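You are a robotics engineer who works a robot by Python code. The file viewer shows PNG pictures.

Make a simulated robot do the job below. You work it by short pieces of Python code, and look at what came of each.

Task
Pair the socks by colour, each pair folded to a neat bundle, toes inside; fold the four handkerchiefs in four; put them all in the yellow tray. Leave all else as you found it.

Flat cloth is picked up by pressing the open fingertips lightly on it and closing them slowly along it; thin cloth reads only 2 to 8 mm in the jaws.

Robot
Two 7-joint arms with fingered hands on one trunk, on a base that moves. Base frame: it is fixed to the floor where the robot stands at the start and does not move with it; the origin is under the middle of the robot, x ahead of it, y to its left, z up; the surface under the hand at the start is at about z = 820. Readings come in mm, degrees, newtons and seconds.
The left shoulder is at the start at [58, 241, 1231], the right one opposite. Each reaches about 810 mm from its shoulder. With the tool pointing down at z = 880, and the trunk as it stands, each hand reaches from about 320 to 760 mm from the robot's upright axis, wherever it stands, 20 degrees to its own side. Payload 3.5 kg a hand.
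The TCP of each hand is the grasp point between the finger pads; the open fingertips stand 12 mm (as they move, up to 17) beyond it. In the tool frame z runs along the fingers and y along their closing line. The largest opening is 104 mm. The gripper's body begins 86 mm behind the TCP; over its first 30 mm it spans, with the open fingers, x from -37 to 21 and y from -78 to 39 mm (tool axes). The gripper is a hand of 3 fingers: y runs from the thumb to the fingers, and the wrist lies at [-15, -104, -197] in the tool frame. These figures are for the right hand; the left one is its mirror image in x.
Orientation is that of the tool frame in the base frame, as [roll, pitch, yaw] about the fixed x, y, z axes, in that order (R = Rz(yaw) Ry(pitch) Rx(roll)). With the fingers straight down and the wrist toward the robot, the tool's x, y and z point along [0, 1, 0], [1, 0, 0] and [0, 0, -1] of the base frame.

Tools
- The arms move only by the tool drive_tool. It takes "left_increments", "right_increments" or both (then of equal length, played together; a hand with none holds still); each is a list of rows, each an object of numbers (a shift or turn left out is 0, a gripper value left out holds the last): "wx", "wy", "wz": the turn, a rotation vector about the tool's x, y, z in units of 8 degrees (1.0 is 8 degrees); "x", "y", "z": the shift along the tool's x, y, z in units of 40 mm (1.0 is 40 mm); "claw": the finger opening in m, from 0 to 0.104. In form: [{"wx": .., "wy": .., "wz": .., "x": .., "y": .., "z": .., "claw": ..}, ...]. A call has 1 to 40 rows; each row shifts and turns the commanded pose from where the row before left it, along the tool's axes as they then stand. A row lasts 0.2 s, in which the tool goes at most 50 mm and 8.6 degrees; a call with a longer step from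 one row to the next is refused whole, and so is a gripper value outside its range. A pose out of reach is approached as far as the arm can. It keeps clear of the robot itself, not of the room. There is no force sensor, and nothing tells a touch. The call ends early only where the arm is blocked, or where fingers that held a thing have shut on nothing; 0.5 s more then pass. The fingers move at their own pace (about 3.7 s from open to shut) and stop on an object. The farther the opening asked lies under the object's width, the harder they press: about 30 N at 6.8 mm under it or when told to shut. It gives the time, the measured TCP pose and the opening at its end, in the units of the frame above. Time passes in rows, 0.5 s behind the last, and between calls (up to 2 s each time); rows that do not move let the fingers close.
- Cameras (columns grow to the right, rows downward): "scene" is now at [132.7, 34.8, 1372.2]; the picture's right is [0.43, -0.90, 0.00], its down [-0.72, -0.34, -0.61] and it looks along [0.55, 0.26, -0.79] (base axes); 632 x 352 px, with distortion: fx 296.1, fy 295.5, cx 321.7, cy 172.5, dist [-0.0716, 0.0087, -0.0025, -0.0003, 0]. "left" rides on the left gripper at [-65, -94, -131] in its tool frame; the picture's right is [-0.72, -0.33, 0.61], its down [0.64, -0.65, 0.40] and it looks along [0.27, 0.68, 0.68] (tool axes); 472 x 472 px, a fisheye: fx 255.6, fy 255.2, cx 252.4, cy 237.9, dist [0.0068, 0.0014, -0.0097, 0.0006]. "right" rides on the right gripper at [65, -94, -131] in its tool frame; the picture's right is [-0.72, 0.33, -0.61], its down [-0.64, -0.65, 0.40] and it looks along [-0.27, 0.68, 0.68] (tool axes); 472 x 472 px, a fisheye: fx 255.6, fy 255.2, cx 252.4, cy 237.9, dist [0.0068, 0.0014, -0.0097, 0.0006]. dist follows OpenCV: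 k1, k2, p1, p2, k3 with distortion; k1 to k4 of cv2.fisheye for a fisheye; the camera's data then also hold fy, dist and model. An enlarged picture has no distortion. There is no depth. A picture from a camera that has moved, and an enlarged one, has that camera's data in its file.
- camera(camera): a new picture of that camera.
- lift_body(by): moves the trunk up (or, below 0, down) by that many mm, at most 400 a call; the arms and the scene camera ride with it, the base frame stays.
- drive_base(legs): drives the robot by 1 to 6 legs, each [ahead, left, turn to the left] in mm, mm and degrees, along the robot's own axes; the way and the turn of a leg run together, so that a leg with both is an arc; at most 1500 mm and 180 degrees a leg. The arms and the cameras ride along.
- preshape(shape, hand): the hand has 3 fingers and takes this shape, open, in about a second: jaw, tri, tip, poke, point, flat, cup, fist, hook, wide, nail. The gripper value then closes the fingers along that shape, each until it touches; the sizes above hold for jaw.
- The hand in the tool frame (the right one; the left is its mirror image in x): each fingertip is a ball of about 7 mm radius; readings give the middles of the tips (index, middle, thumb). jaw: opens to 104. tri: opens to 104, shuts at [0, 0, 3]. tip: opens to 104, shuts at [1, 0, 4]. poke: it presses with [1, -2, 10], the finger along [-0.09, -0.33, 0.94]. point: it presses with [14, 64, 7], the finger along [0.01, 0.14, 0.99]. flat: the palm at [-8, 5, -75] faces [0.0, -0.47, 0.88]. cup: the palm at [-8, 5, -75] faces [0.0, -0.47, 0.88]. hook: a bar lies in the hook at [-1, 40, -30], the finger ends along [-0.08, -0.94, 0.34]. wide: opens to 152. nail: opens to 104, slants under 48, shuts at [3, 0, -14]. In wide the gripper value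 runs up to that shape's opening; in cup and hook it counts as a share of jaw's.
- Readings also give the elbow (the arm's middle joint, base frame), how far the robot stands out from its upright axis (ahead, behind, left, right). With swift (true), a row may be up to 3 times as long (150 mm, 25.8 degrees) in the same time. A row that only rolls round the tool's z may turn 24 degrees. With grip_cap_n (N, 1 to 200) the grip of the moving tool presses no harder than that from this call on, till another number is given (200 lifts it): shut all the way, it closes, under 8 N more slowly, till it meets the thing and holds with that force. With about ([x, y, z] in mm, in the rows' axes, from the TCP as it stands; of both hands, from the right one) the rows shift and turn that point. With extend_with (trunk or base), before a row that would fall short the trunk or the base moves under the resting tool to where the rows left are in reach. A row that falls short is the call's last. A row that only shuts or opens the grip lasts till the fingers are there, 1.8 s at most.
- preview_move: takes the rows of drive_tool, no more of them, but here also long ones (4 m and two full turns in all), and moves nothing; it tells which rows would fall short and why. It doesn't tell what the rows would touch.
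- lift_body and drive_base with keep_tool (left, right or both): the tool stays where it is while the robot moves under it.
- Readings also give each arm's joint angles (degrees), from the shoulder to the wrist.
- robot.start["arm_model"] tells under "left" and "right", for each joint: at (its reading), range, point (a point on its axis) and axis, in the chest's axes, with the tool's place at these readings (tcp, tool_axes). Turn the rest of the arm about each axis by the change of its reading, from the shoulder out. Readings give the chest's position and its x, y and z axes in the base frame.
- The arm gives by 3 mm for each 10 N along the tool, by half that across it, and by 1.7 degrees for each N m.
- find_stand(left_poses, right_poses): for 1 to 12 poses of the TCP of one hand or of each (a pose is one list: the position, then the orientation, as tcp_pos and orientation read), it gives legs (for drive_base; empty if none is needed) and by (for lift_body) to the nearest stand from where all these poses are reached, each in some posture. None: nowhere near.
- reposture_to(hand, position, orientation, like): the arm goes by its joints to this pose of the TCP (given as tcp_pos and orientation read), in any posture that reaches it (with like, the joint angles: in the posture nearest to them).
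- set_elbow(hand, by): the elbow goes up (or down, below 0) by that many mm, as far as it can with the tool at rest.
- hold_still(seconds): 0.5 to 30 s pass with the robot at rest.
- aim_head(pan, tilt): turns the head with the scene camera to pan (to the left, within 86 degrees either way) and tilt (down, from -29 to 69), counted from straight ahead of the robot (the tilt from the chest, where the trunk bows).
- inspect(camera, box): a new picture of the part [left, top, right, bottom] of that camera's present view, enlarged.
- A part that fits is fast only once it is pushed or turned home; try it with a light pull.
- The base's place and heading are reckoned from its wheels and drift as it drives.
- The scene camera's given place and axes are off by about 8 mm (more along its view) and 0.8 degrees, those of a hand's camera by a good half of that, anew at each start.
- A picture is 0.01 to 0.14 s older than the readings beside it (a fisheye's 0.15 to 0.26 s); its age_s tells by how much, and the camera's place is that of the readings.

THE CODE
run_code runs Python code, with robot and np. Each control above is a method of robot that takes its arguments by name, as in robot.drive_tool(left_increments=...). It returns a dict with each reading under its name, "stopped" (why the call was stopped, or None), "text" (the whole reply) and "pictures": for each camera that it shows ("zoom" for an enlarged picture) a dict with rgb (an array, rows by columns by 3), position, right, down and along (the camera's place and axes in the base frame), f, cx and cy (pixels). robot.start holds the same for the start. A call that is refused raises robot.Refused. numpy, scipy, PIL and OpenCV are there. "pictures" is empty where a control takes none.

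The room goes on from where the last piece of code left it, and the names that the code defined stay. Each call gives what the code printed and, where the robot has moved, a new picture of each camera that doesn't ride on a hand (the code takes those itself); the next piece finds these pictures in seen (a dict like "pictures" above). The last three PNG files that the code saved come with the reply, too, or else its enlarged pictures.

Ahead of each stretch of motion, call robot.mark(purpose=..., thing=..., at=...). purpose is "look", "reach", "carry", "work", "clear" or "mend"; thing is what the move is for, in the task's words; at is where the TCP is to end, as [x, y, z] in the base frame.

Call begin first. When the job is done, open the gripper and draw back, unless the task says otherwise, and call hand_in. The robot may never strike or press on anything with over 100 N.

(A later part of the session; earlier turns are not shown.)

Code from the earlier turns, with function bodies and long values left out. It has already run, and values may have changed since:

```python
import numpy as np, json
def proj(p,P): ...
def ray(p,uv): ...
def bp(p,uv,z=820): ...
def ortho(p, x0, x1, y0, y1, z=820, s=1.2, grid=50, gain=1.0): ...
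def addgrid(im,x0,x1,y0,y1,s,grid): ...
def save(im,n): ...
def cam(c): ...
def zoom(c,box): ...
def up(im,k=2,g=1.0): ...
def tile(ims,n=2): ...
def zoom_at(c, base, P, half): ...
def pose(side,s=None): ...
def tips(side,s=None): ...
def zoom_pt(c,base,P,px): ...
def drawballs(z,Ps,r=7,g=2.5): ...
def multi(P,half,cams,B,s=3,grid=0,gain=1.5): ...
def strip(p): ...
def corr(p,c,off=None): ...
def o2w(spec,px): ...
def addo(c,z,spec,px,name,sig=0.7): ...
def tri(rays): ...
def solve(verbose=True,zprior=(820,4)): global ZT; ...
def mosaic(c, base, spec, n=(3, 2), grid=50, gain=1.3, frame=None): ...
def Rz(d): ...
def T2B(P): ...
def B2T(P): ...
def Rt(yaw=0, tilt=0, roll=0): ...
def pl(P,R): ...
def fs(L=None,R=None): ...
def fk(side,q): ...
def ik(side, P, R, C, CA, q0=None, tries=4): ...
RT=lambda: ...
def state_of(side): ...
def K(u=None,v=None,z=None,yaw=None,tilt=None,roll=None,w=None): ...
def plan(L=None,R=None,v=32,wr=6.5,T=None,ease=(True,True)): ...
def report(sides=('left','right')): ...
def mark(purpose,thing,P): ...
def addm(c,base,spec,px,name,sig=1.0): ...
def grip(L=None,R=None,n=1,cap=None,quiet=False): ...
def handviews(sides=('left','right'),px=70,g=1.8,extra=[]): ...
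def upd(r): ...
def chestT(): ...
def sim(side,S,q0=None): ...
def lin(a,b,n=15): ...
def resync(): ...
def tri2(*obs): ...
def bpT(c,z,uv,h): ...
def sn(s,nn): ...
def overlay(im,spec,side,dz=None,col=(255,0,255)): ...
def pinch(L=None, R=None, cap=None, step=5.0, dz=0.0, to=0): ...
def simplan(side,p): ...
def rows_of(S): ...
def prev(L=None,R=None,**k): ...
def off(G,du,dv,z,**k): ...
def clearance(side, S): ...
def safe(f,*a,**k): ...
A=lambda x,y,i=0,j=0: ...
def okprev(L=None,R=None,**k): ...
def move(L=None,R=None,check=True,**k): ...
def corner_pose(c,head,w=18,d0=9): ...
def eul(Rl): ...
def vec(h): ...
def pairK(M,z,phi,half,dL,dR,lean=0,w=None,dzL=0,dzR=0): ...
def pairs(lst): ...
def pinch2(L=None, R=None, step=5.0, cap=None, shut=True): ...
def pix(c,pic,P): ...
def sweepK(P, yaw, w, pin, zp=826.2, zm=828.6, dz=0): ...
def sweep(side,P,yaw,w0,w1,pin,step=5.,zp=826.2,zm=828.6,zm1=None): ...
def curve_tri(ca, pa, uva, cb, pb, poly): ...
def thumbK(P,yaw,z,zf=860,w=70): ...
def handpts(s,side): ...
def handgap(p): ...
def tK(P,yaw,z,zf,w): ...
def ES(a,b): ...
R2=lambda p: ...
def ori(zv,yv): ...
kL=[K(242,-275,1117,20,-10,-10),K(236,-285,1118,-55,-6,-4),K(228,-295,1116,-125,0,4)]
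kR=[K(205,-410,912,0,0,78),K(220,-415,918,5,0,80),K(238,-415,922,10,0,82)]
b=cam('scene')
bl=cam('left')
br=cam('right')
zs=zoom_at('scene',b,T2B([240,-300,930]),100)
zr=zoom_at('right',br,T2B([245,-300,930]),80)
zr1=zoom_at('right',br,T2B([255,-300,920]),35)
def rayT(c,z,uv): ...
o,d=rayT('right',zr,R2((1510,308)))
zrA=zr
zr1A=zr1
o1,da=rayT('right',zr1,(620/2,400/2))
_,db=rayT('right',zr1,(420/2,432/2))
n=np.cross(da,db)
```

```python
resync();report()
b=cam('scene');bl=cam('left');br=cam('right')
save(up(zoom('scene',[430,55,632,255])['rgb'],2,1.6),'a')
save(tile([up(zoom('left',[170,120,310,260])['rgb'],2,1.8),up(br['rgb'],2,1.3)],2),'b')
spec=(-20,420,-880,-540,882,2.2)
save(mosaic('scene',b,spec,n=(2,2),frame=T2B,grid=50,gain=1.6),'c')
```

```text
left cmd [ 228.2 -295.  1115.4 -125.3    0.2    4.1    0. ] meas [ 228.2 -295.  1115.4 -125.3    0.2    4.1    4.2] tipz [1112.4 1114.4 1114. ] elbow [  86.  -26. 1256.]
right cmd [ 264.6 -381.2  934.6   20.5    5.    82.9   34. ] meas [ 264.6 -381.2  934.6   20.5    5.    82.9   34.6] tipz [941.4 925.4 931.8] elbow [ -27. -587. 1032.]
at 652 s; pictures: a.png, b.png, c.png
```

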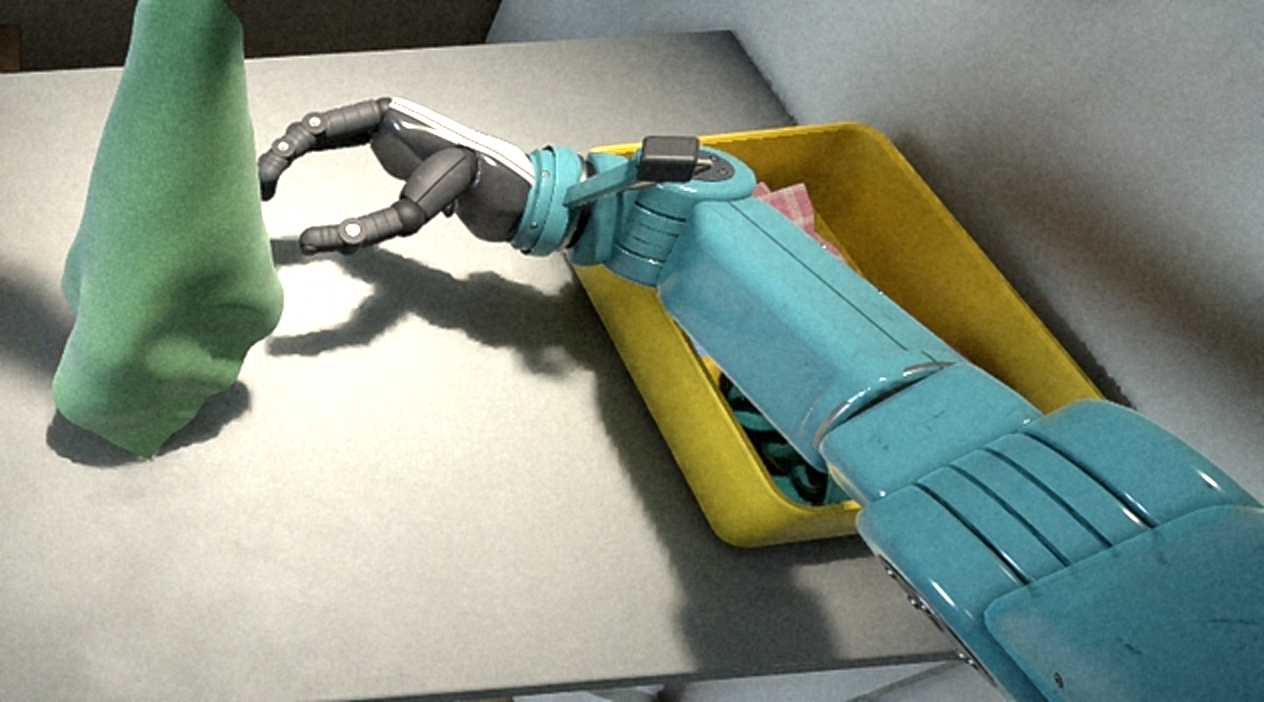

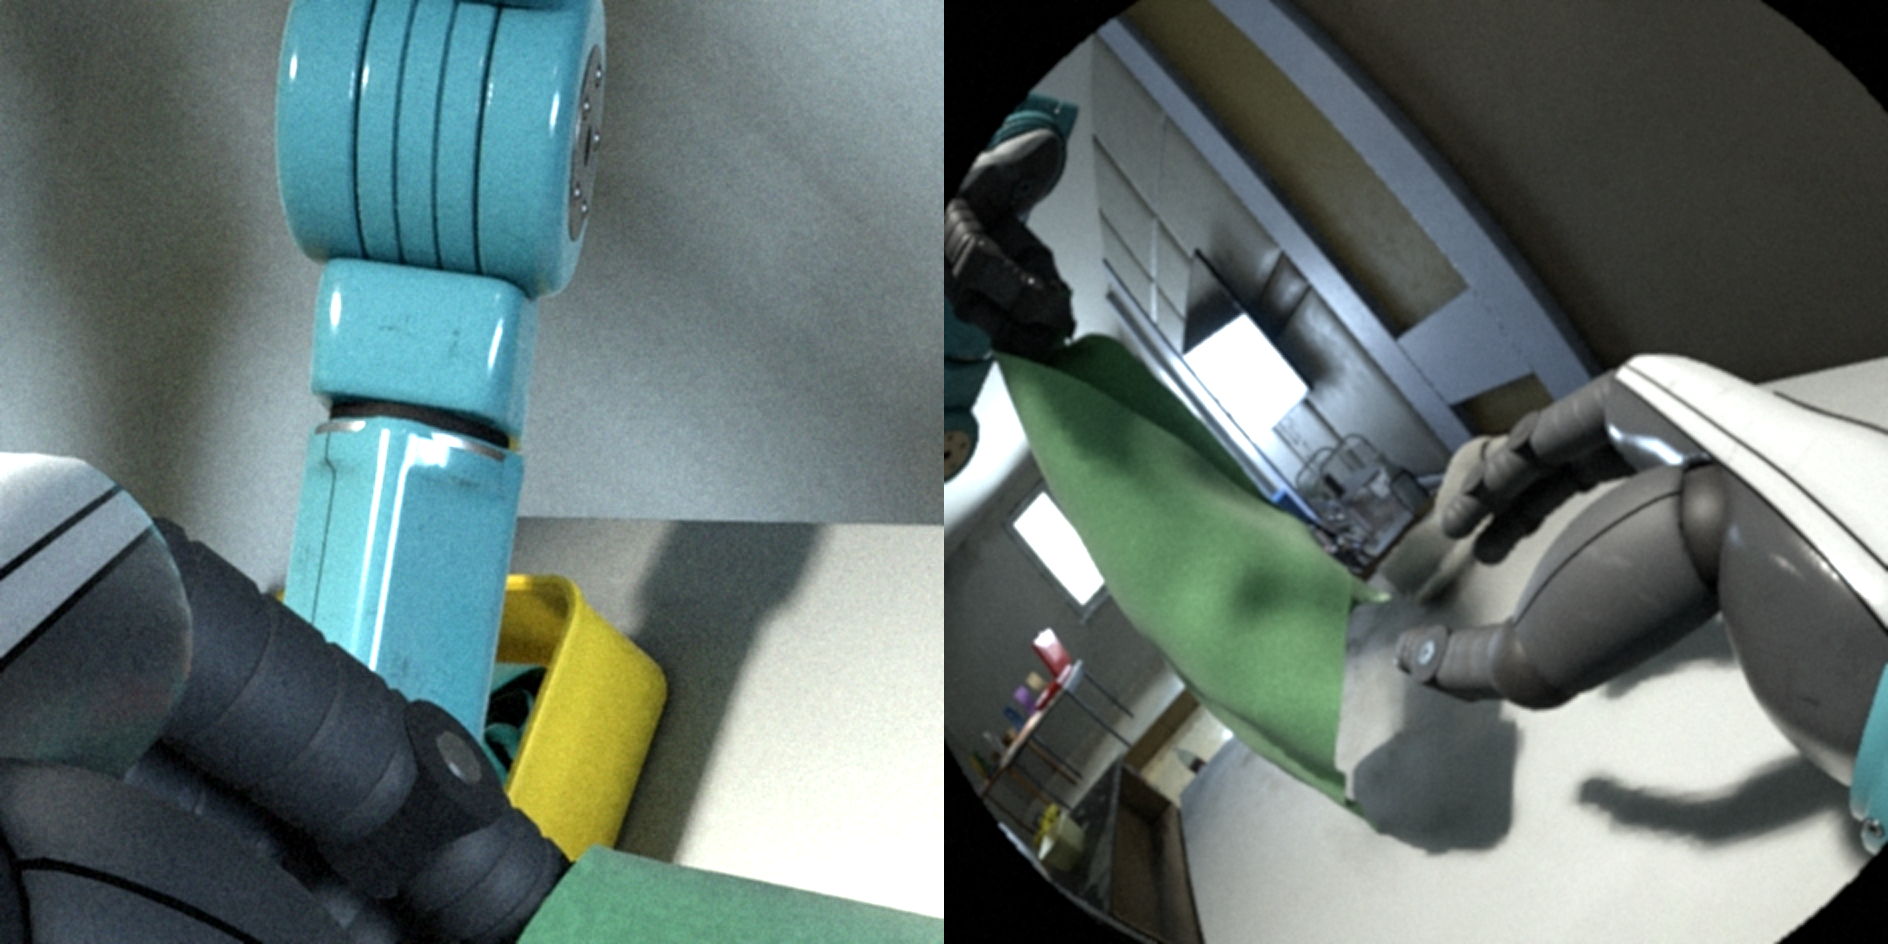

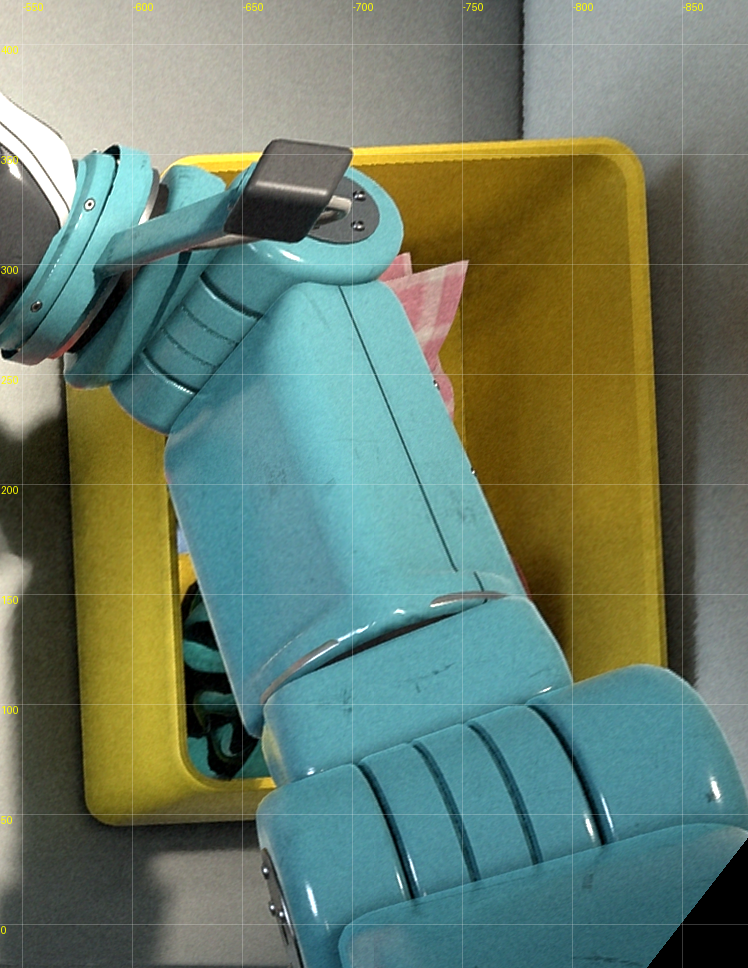

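```python
zr=zoom_at('right',br,T2B([245,-300,925]),70);zr1=zoom_at('right',br,T2B([255,-295,920]),35)
save(tile([up(zr['rgb'],2,1.5),up(zr1['rgb'],2,1.5)],2),'b')
mark('mend','tray',[264,-381,940])
kf=[K(264,-381,938,20,4,72)]
prev(R=kf,v=12,wr=5)
for k in ([264.6,-381.2,934.6,20.5,5,82.9],[264,-381,938,20,4,72]): print((np.array(k[:3])+Rt(*k[3:6])@[-15,-104,-197]).round())
```

```text
4 rows ['every row is in reach']
right max err 0.4 elbow v min -617.0 end [ -43. -617. 1040.] q [ 43.  36. -38.  61. 130. -61. -18.]
[ 236. -603.  935.]
[ 229. -598.  977.]
at 652 s; pictures: scene, b.png
```

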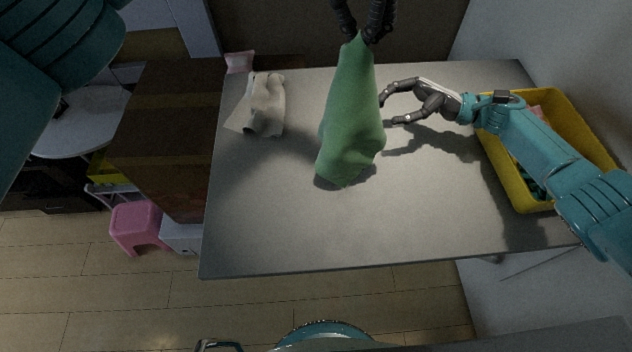

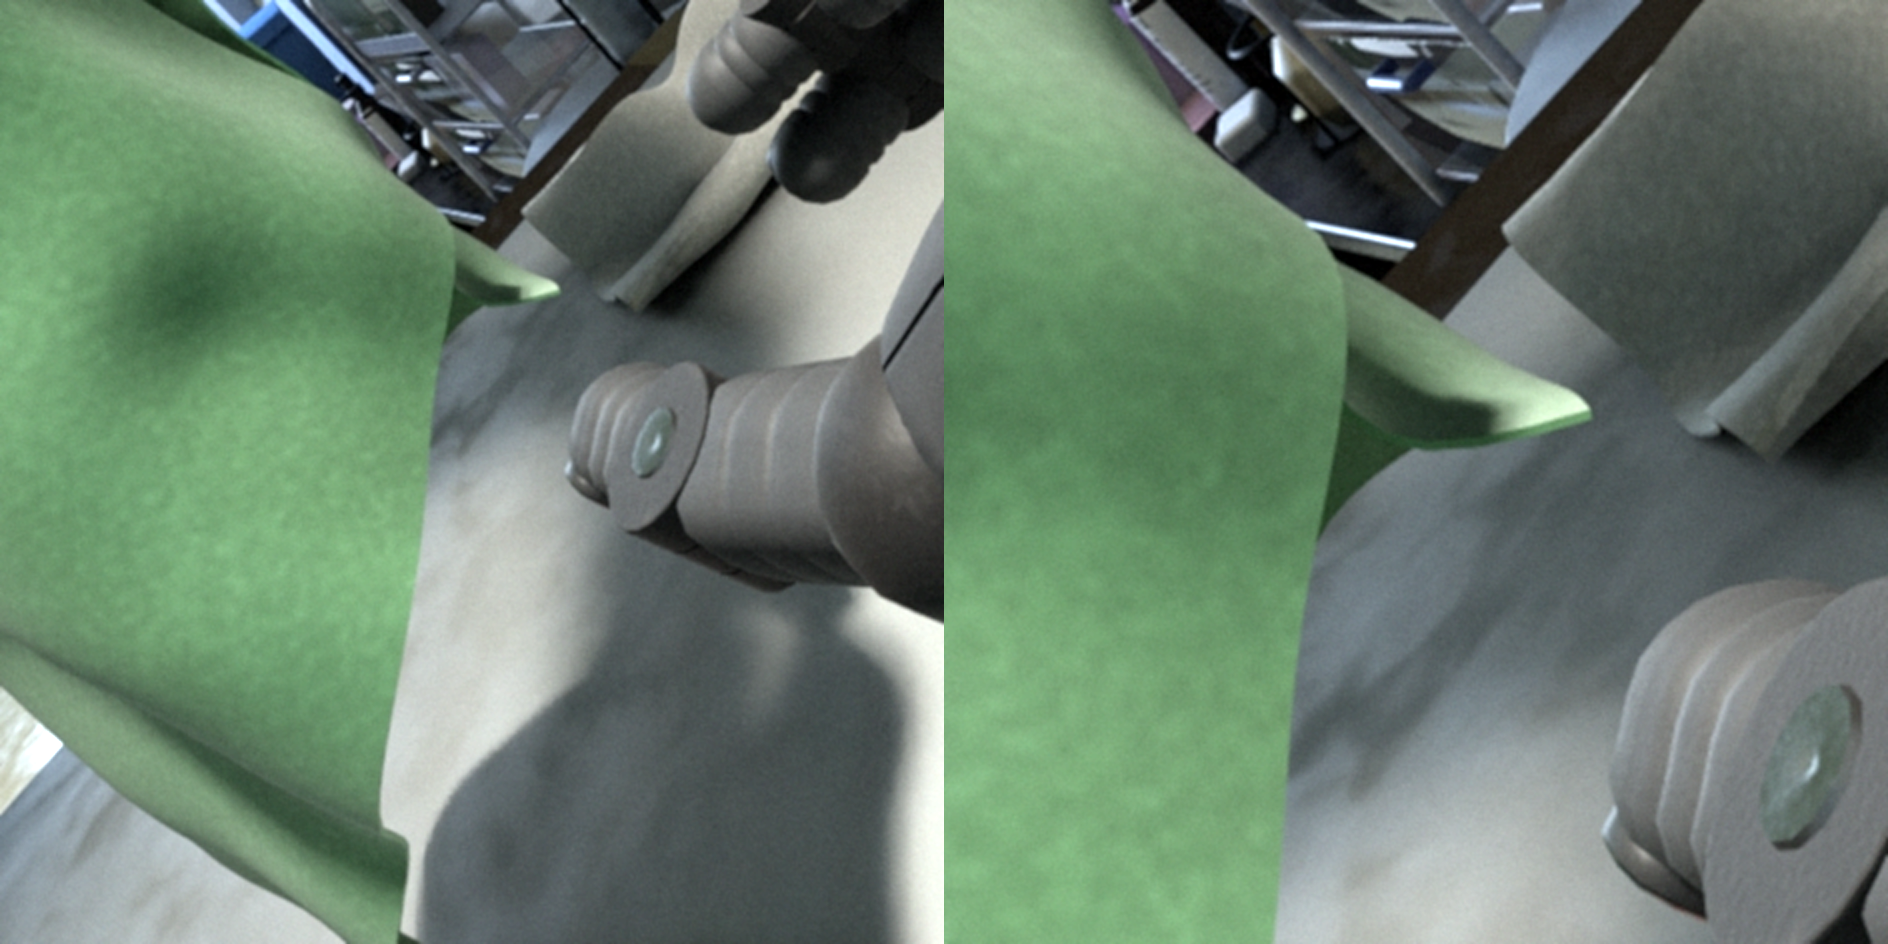

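```python
zrB=zr;zr1B=zr1
move(R=kf,v=12,wr=5)
print('tip AB',tri2(('right',zr1A,(620/2,400/2)),('right',zr1B,((1590-944)/2,412/2))))
br=cam('right');zr=zoom_at('right',br,T2B([245,-300,925]),70);zr1=zoom_at('right',br,T2B([255,-295,920]),35)
save(tile([up(zr['rgb'],2,1.5),up(zr1['rgb'],2,1.5)],2),'b')
b=cam('scene');spec=(-20,420,-880,-540,882,2.2)
save(mosaic('scene',b,spec,n=(2,2),frame=T2B,grid=50,gain=1.6),'c')
```

```text
t 653.1 rows 4
right cmd [ 264. -381.  938.   20.    4.   72.   34.] meas [ 263.5 -380.7  937.5   19.9    3.8   72.2   34.6] tipz [942.8 927.6 934.7] elbow [ -45. -617. 1039.]
tip AB (array([ 263.8, -295.9,  912.5]), np.float64(0.4))
at 653 s; pictures: scene, b.png, c.png
```

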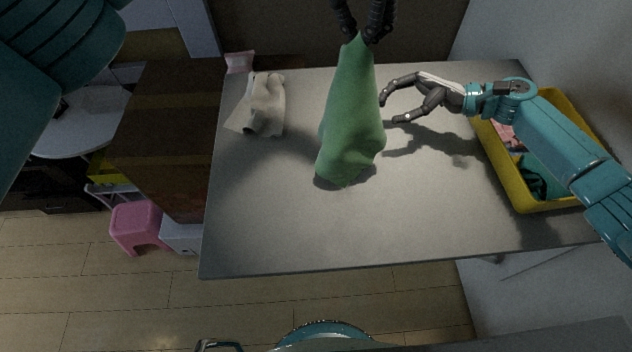

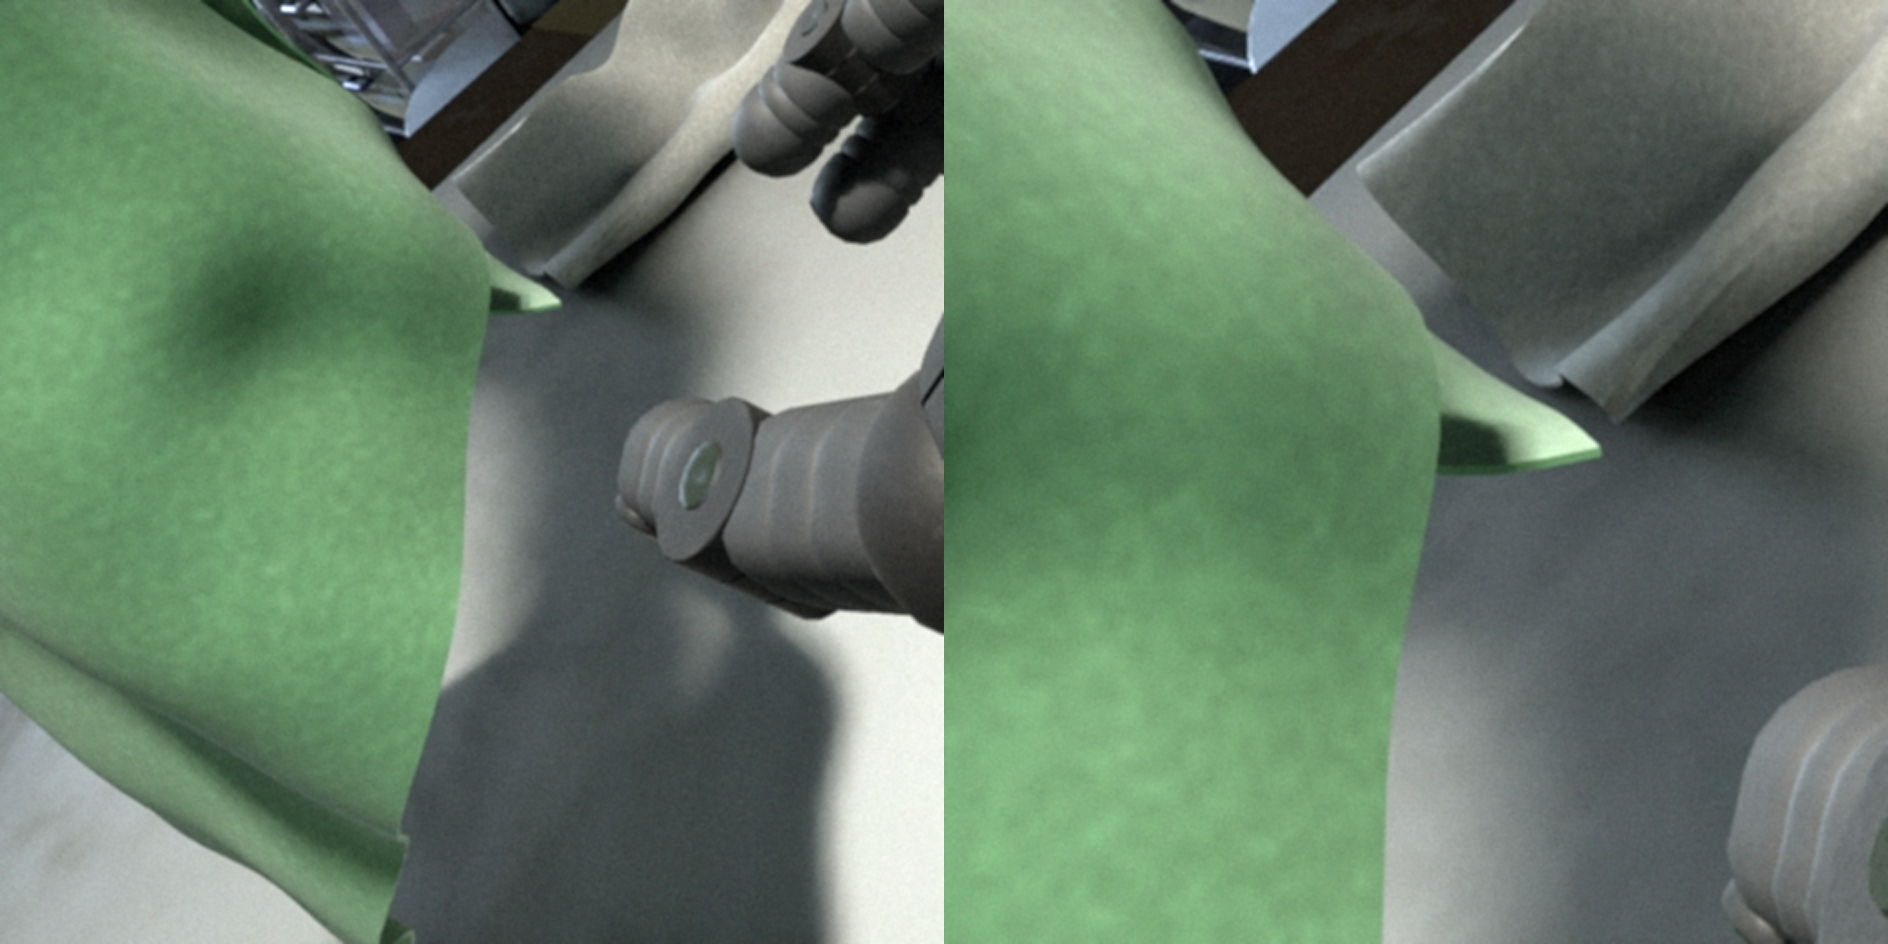

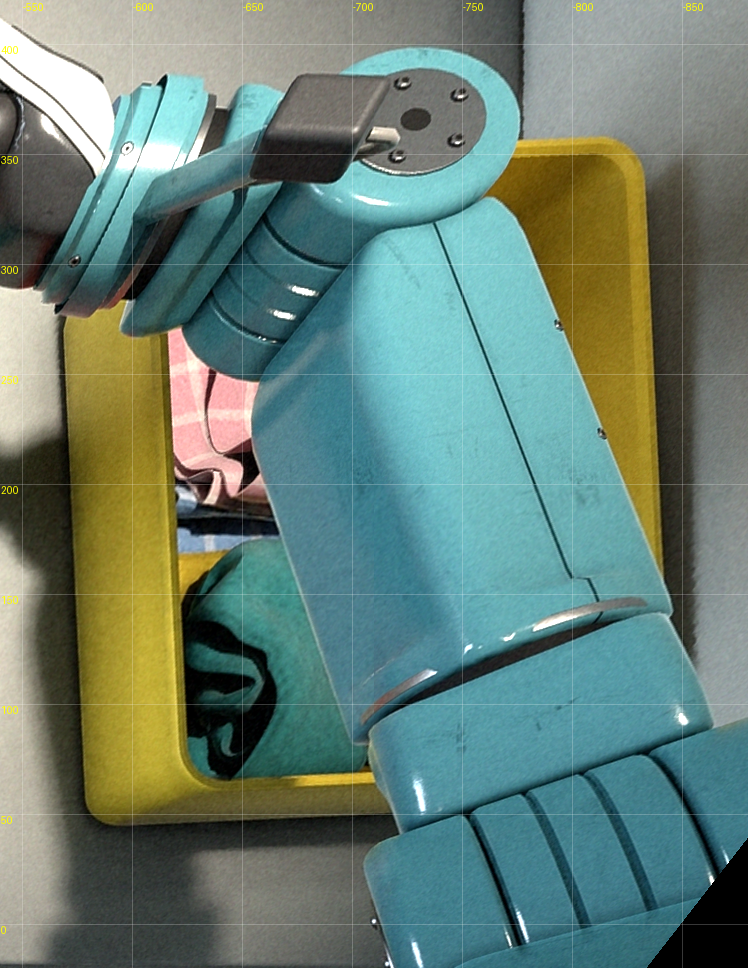

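```python
zrC=zr;zr1C=zr1
print('tip',tri2(('right',zr1A,(620/2,400/2)),('right',zr1B,R2((1590,412))),('right',zr1C,R2((1600,453)))))
polyA=np.array([R2(p) for p in[(1400,215),(1425,238),(1434,270),(1434,340),(1440,390),(1451,470),(1448,580),(1440,680),(1452,740),(1445,860)]])
for p in[(452,230),(455,280),(440,370),(428,500),(412,600),(388,740),(381,820)]: print('flank edge',curve_tri('right',zrB,np.array(p)/2,'right',zrA,polyA))
polyA=np.array([(620,402),(560,424),(500,440),(440,447),(415,442)])/2
for p in[(1545,430),(1490,444),(1420,448),(1380,432),(1347,408)]: print('upper edge',curve_tri('right',zr1B,R2(p),'right',zr1A,polyA))
```

```text
tip (array([ 260. , -308.5,  917. ]), np.float64(1.3))
flank edge (array([ 252.8, -321.4,  943.7]), np.float64(0.0))
flank edge (array([ 246.7, -327.7,  940. ]), np.float64(0.0))
flank edge (array([ 234.8, -337.1,  936. ]), np.float64(0.0))
flank edge (array([ 220.5, -354.1,  932.2]), np.float64(0.0))
flank edge (array([ 211.1, -369.5,  932.8]), np.float64(0.1))
flank edge (array([ 199.3, -372.6,  925.9]), np.float64(0.0))
flank edge (array([ 191.5, -362.1,  914.4]), np.float64(0.0))
upper edge (array([ 259.4, -300.8,  916.1]), np.float64(0.0))
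upper edge (array([ 255.8, -300.6,  918.7]), np.float64(0.0))
upper edge (array([ 252.4, -297.4,  921.7]), np.float64(0.0))
upper edge (array([ 252. , -292.5,  923. ]), np.float64(0.1))
upper edge (array([ 252. , -291.2,  924.2]), np.float64(1.7))
at 653 s; pictures: none, as the robot has not moved
```

```python
TRAY=dict(u=(60,355),v=(-850,-610),z=884)
def wristgap(S,side='right'):
    m=1 if side=='right' else -1;out=[]
    for s_ in S:
        Rm=Rt(*s_[3:6]);g=[]
        for p,r in (([-15*m,-104,-197],62),([-10*m,-70,-150],48),([65*m,-94,-131],28)):
            W=s_[:3]+Rm@np.array(p)
            dx=[max(TRAY['u'][0]-W[0],0,W[0]-TRAY['u'][1]),max(TRAY['v'][0]-W[1],0,W[1]-TRAY['v'][1]),max(W[2]-TRAY['z'],0)]
            g+=[np.linalg.norm(dx)-r,W[2]-820-r]
        out.append(min(g))
    return np.round(out)
print('AC',tri2(('right',zr1A,(620/2,400/2)),('right',zr1C,R2((1600,453)))),'BC',tri2(('right',zr1B,R2((1590,412))),('right',zr1C,R2((1600,453)))))
kf=[K(280,-348,923,28,9,72,36),K(266,-318,920,28,10,73),K(250,-287,920,28,10,73)]
print(wristgap(plan(R=kf,v=14)['right'][1]));prev(R=kf,v=14)
```

```text
AC (array([ 258.1, -312.2,  918.5]), np.float64(0.9)) BC (array([ 258.8, -315.7,  920.3]), np.float64(0.9))
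[32. 28. 22. 18. 18. 22. 27. 35. 43. 51. 56.]
10 rows ['every row is in reach']
right max err 0.4 elbow v min -617.0 end [ -22. -559. 1020.] q [ 44.  24. -40.  55. 128. -63. -27.]
at 653 s; pictures: scene
```

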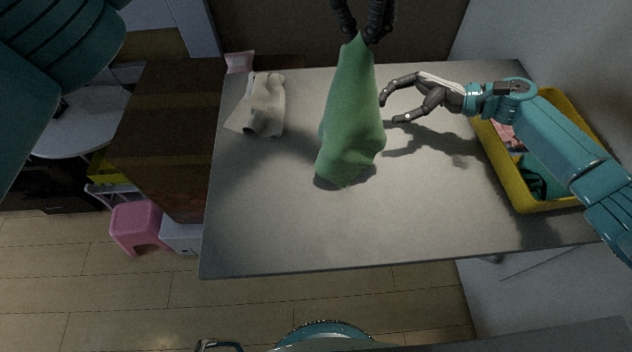

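```python
mark('reach','green handkerchief',[250,-290,921])
move(R=[K(277,-346,924,28,9,72,36)],v=14)
br=cam('right');zr=zoom_at('right',br,T2B([245,-300,925]),70);zr1=zoom_at('right',br,T2B([255,-300,920]),35)
save(tile([up(zr['rgb'],2,1.5),up(zr1['rgb'],2,1.5)],2),'b')
```

```text
t 654.3 rows 5
right cmd [ 277. -346.  924.   28.    9.   72.   36.] meas [ 277.2 -345.5  924.2   27.8    8.9   72.4   34.6] tipz [931.7 916.8 919.1] elbow [   7. -557. 1048.]
at 654 s; pictures: scene, b.png
```

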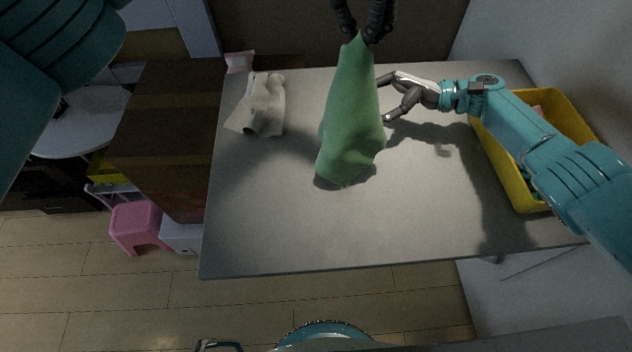

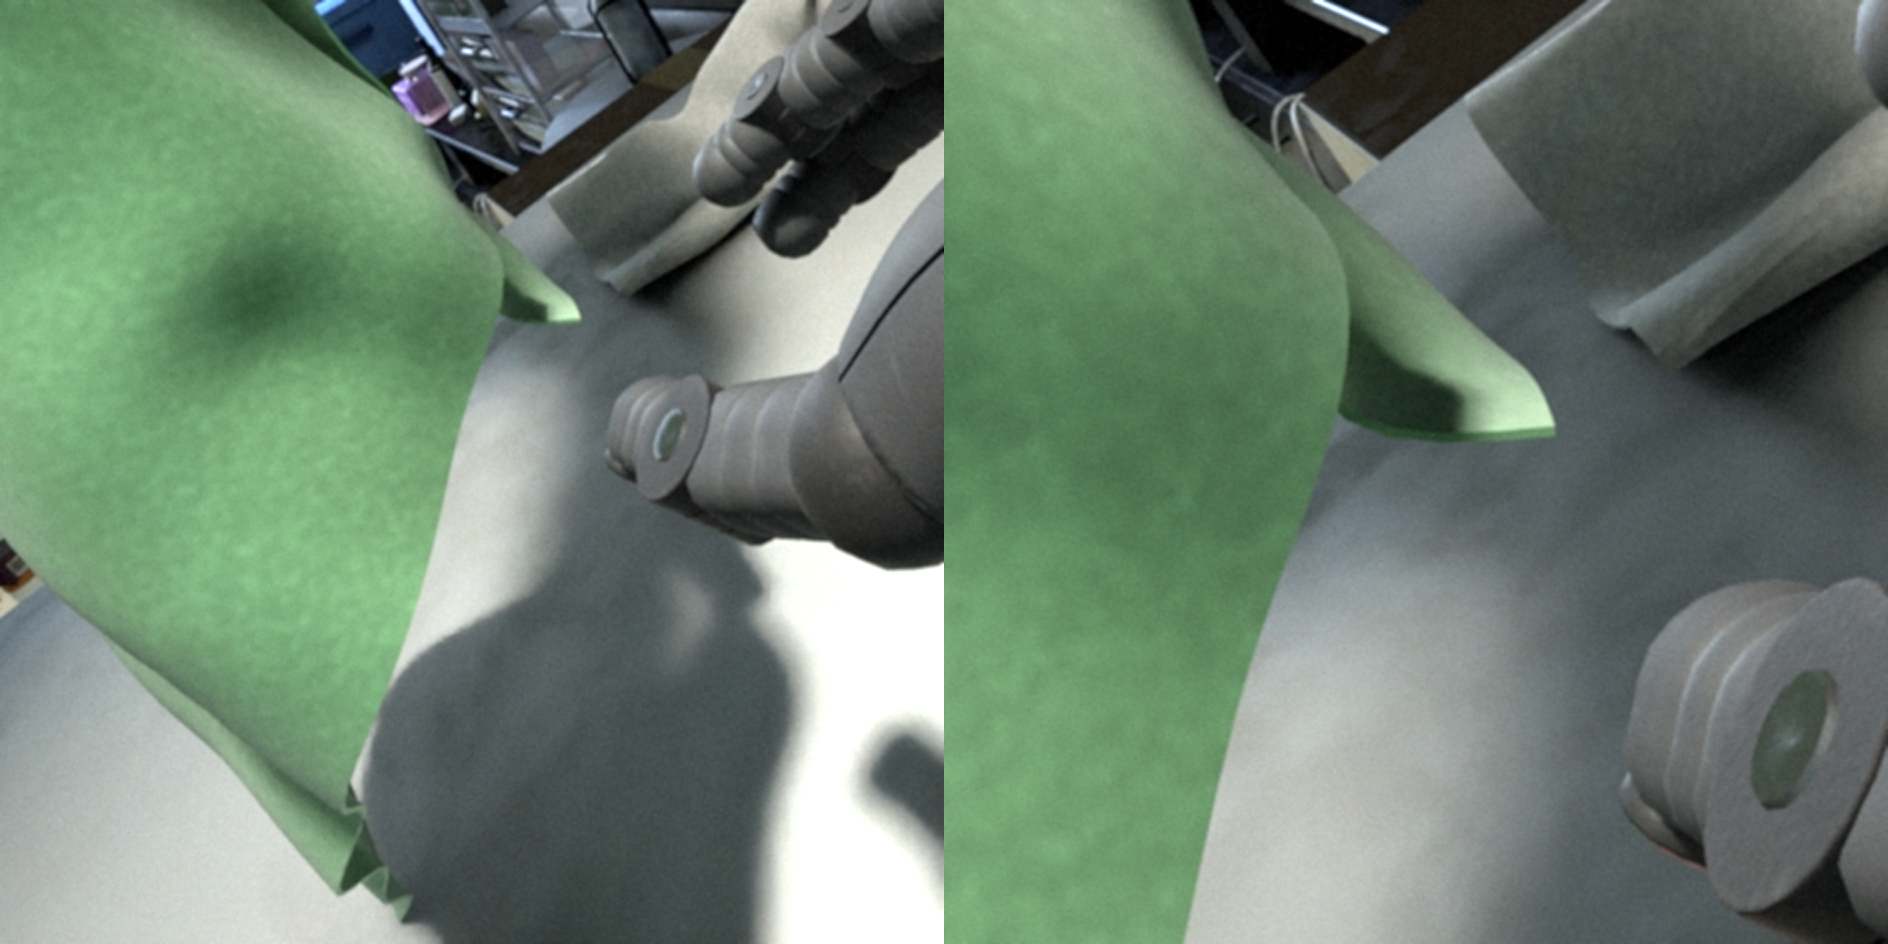

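```python
zr1D=zr1
oA=('right',zr1A,(620/2,402/2));oB=('right',zr1B,R2((1590,414)));oC=('right',zr1C,R2((1600,453)));oD=('right',zr1D,R2((1555,431)))
for n,o in[('AD',(oA,oD)),('BD',(oB,oD)),('CD',(oC,oD)),('ACD',(oA,oC,oD))]: print(n,tri2(*o))
polyA=np.array([(620,402),(560,424),(500,440),(440,447),(415,442)])/2
for p in[(1500,436),(1450,440),(1390,435),(1345,415)]: print('upper edge',curve_tri('right',zr1D,R2(p),'right',zr1A,polyA))
```

```text
AD (array([ 261.3, -302.5,  914.8]), np.float64(0.6))
BD (array([ 260.8, -309. ,  917.7]), np.float64(0.2))
CD (array([ 260.5, -307.4,  916. ]), np.float64(0.9))
ACD (array([ 260.2, -306.7,  916.1]), np.float64(1.2))
upper edge (array([ 258. , -303.4,  917.4]), np.float64(0.0))
upper edge (array([ 254.9, -303. ,  919.6]), np.float64(0.0))
upper edge (array([ 251.7, -301.4,  922.3]), np.float64(0.0))
upper edge (array([ 250.2, -298.4,  924.5]), np.float64(0.0))
at 654 s; pictures: none, as the robot has not moved
```

```python
move(R=[K(265,-318,921,28,10,73),K(251,-289,921.5,28,10,73)],v=12)
br=cam('right');z1=zoom_at('right',br,T2B([252,-295,920]),45)
pinch(R=0,cap=12,step=6)
z2=zoom_at('right',br,T2B([252,-295,920]),45)
print(B2T(tips('right')).round(1))
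save(tile([up(z1['rgb'],2,1.4),up(z2['rgb'],2,1.4)],2),'b')
```

```text
t 656.2 rows 7
right cmd [ 251.  -289.   921.5   28.    10.    73.    36. ] meas [ 251.  -288.5  921.2   27.9   10.    73.1   34.6] tipz [929.3 914.3 915.7] elbow [ -21. -560. 1022.]
t 658.6
right cmd [ 251.  -289.   921.5   28.    10.    73.     0. ] meas [ 251.2 -288.7  921.3   27.9   10.    73.1   10.4] tipz [927.7 911.4 920.9] elbow [ -21. -560. 1022.]
[[ 255.7 -282.4  927.7]
 [ 261.4 -285.4  911.4]
 [ 247.1 -291.1  920.9]]
at 659 s; pictures: scene, b.png
```

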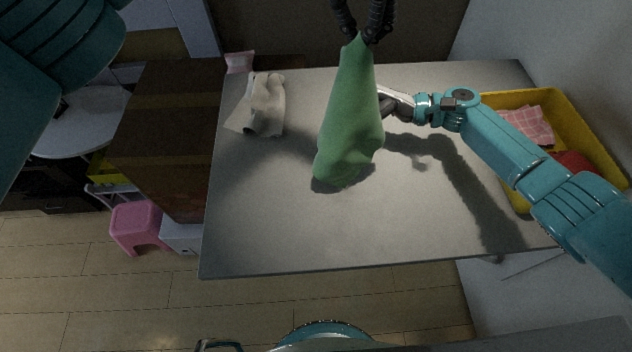

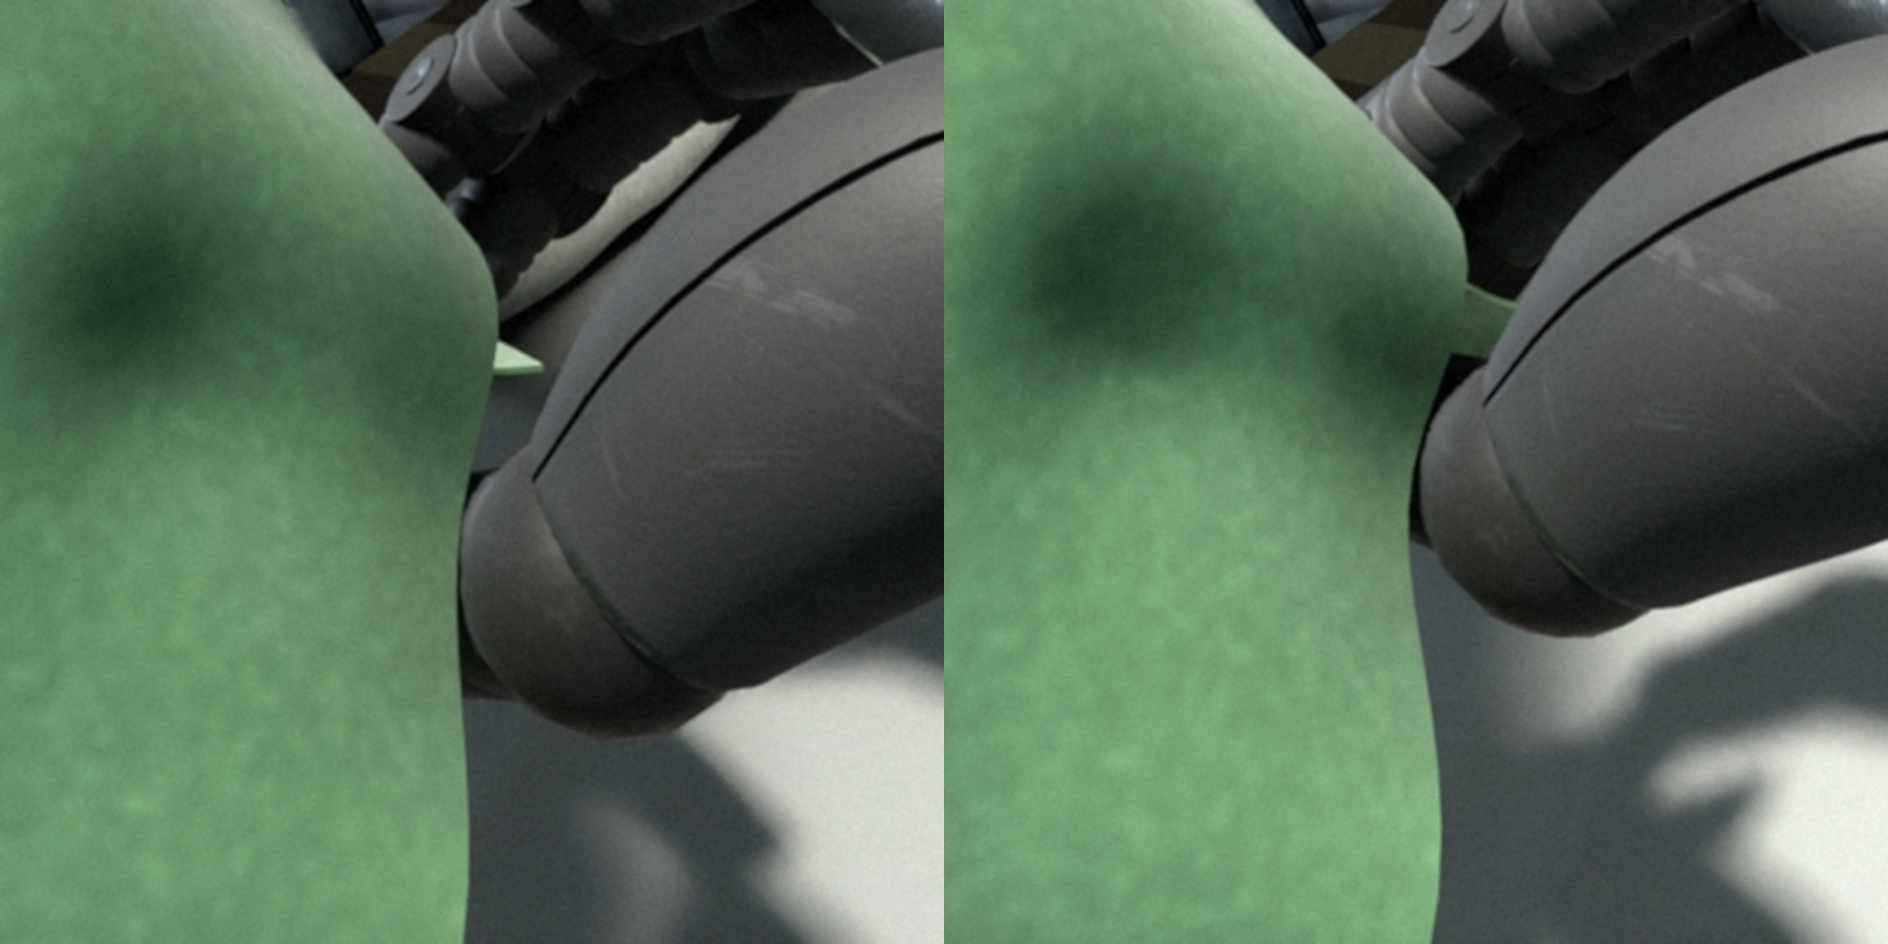

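```python
kR=[K(282,-335,935,24,6,58),K(278,-395,1000,12,0,38),K(255,-415,1072,0,-6,18)]
for end in [(-120,30,10),(-115,20,10),(-110,35,15),(-100,30,20)]:
    kL=[K(236,-272,1108,-124,6,6),K(246,-242,1092,(end[0]-124)/2,end[1]*.6,end[2]*.8),K(255,-222,1075,*end)]
    print(end,[np.linalg.norm(np.array(a[:3])-np.array(c[:3])).round() for a,c in zip(kL,kR)])
    prev(L=kL,R=kR,v=22,wr=7);p=plan(L=kL,R=kR,v=22,wr=7);print(handgap(p).min(),wristgap(p['right'][1]).min())
```

```text
(-120, 30, 10) [np.float64(190.0), np.float64(181.0), np.float64(193.0)]
12 rows ['every row is in reach']
right max err 0.4 elbow v min -690.0 end [ -19. -683. 1192.] q [ 81.  54. -64. 109.  70. -74.  59.]
139.0 55.0
(-115, 20, 10) [np.float64(190.0), np.float64(181.0), np.float64(193.0)]
12 rows ['every row is in reach']
right max err 0.4 elbow v min -690.0 end [ -19. -683. 1192.] q [ 81.  54. -64. 109.  70. -74.  59.]
130.0 55.0
(-110, 35, 15) [np.float64(190.0), np.float64(181.0), np.float64(193.0)]
12 rows ['every row is in reach']
right max err 0.4 elbow v min -690.0 end [ -19. -683. 1192.] q [ 81.  54. -64. 109.  70. -74.  59.]
140.0 55.0
(-100, 30, 20) [np.float64(190.0), np.float64(181.0), np.float64(193.0)]
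12 rows ['every row is in reach']
right max err 0.4 elbow v min -690.0 end [ -19. -683. 1192.] q [ 81.  54. -64. 109.  70. -74.  59.]
136.0 55.0
at 662 s; pictures: scene
```

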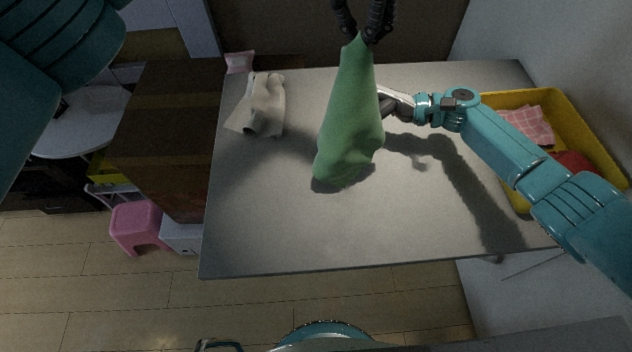

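```python
end=(-110,35,15)
kL=[K(236,-272,1108,-124,6,6),K(246,-242,1092,-118,21,12),K(255,-222,1075,*end)]
mark('work','green handkerchief',[255,-318,1074])
move(L=kL,R=kR,v=20,wr=6)
b=cam('scene');bl=cam('left');br=cam('right')
save(tile([up(bl['rgb'],2,1.4),up(br['rgb'],2,1.3)],2),'b')
save(up(zoom('scene',[250,0,470,190])['rgb'],2,1.4),'a')
```

```text
t 665.8 rows 13
left cmd [ 255. -222. 1075. -110.   35.   15.    0.] meas [ 255.3 -222.  1075.1 -110.1   35.1   15.1    4.2] tipz [1074.9 1080.6 1071.8] elbow [  58.  130. 1136.]
right cmd [ 255. -415. 1072.    0.   -6.   18.    0.] meas [ 254.5 -414.6 1072.7   -0.1   -5.8   18.     6.8] tipz [1071.1 1066.8 1072.2] elbow [ -18. -682. 1186.]
at 668 s; pictures: scene, b.png, a.png
```

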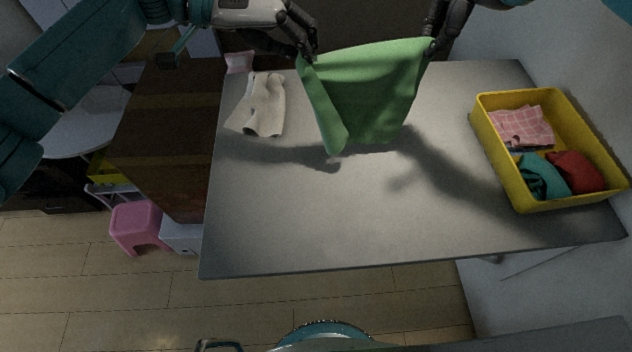

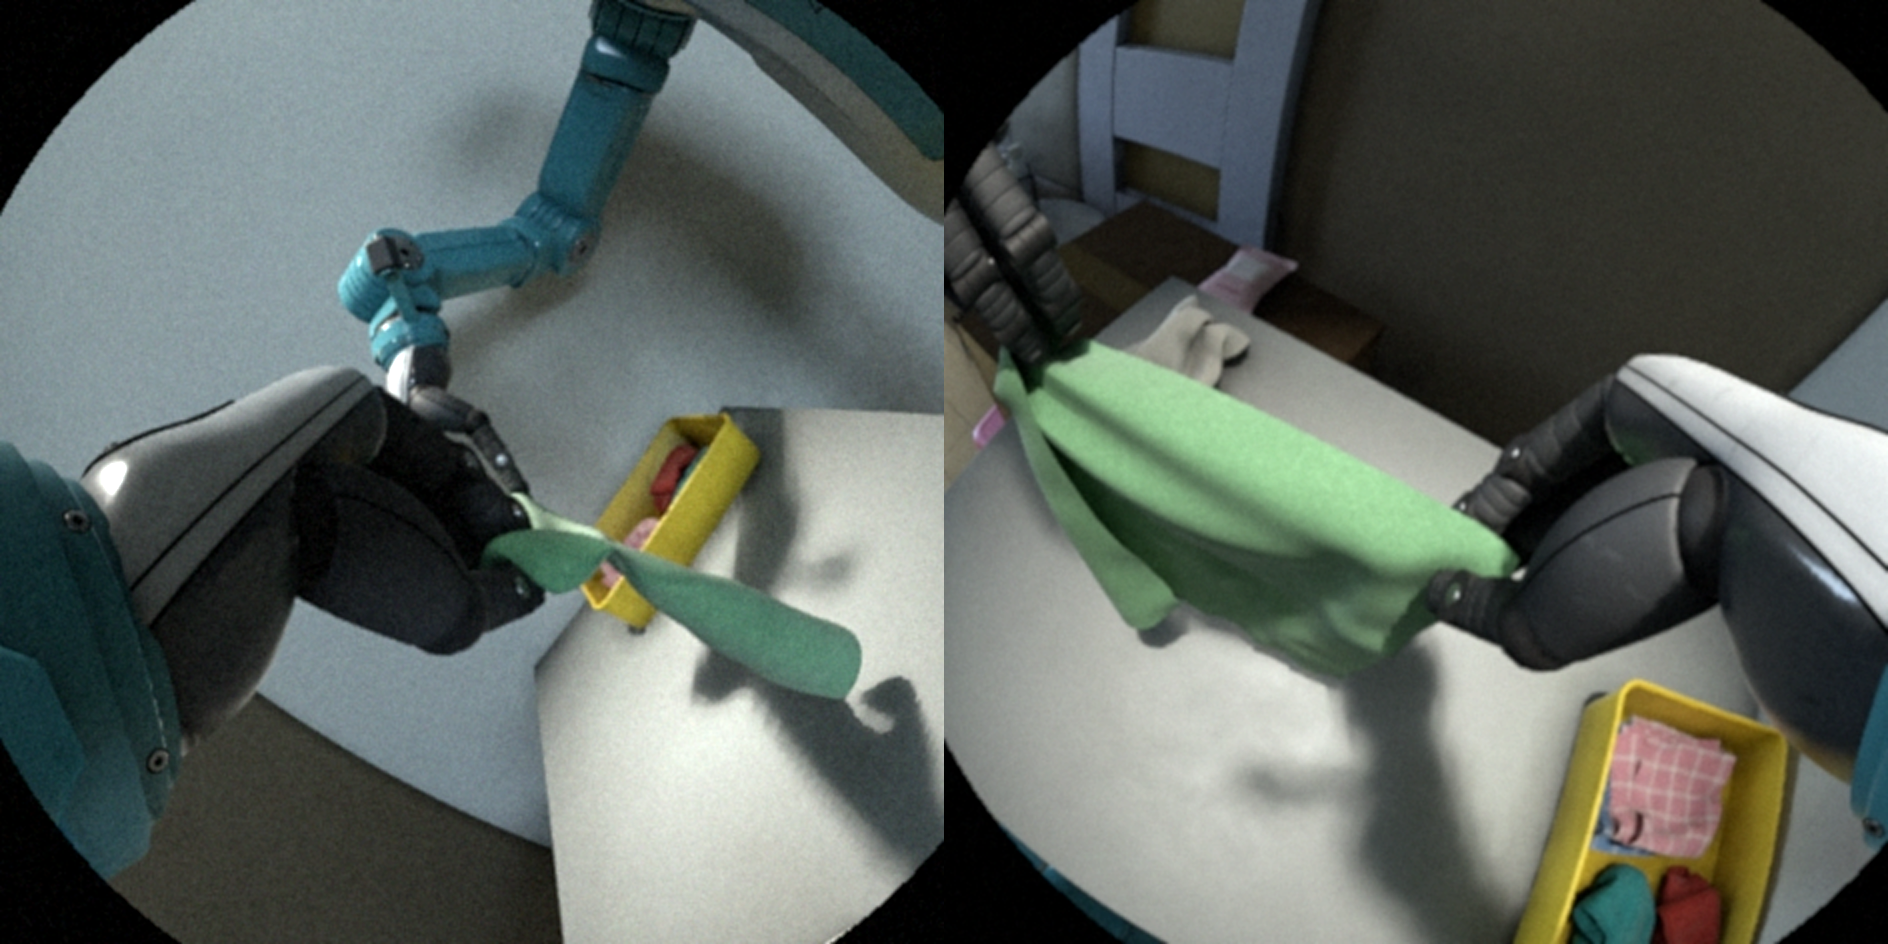

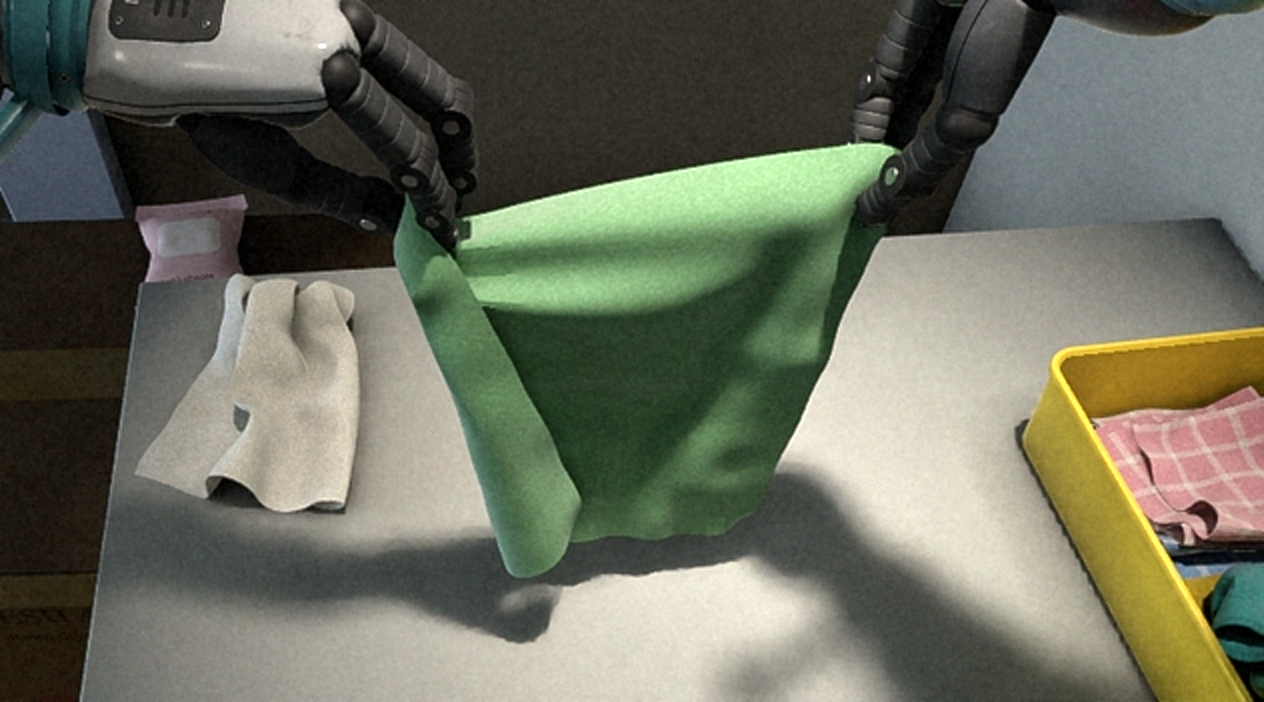

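```python
kL=[K(255,-214,1085,-115,62,48)];kR=[K(255,-417,1085,0,-6,25)]
move(L=kL,R=kR,v=20,wr=7)
b=cam('scene');bl=cam('left');br=cam('right')
save(tile([up(bl['rgb'],2,1.4),up(br['rgb'],2,1.3)],2),'b')
save(up(zoom('scene',[250,0,470,190])['rgb'],2,1.4),'a')
```

```text
t 672.7 rows 8
left cmd [ 255. -214. 1085. -115.   62.   48.    0.] meas [ 254.9 -214.1 1084.7 -114.4   61.9   47.5    4.2] tipz [1086.5 1095.1 1080.9] elbow [ -32.  144. 1017.]
right cmd [ 255. -417. 1085.    0.   -6.   25.    0.] meas [ 254.6 -416.5 1085.5    0.2   -5.9   25.     6.6] tipz [1084.2 1078.3 1085.5] elbow [ -31. -692. 1185.]
at 674 s; pictures: scene, b.png, a.png
```

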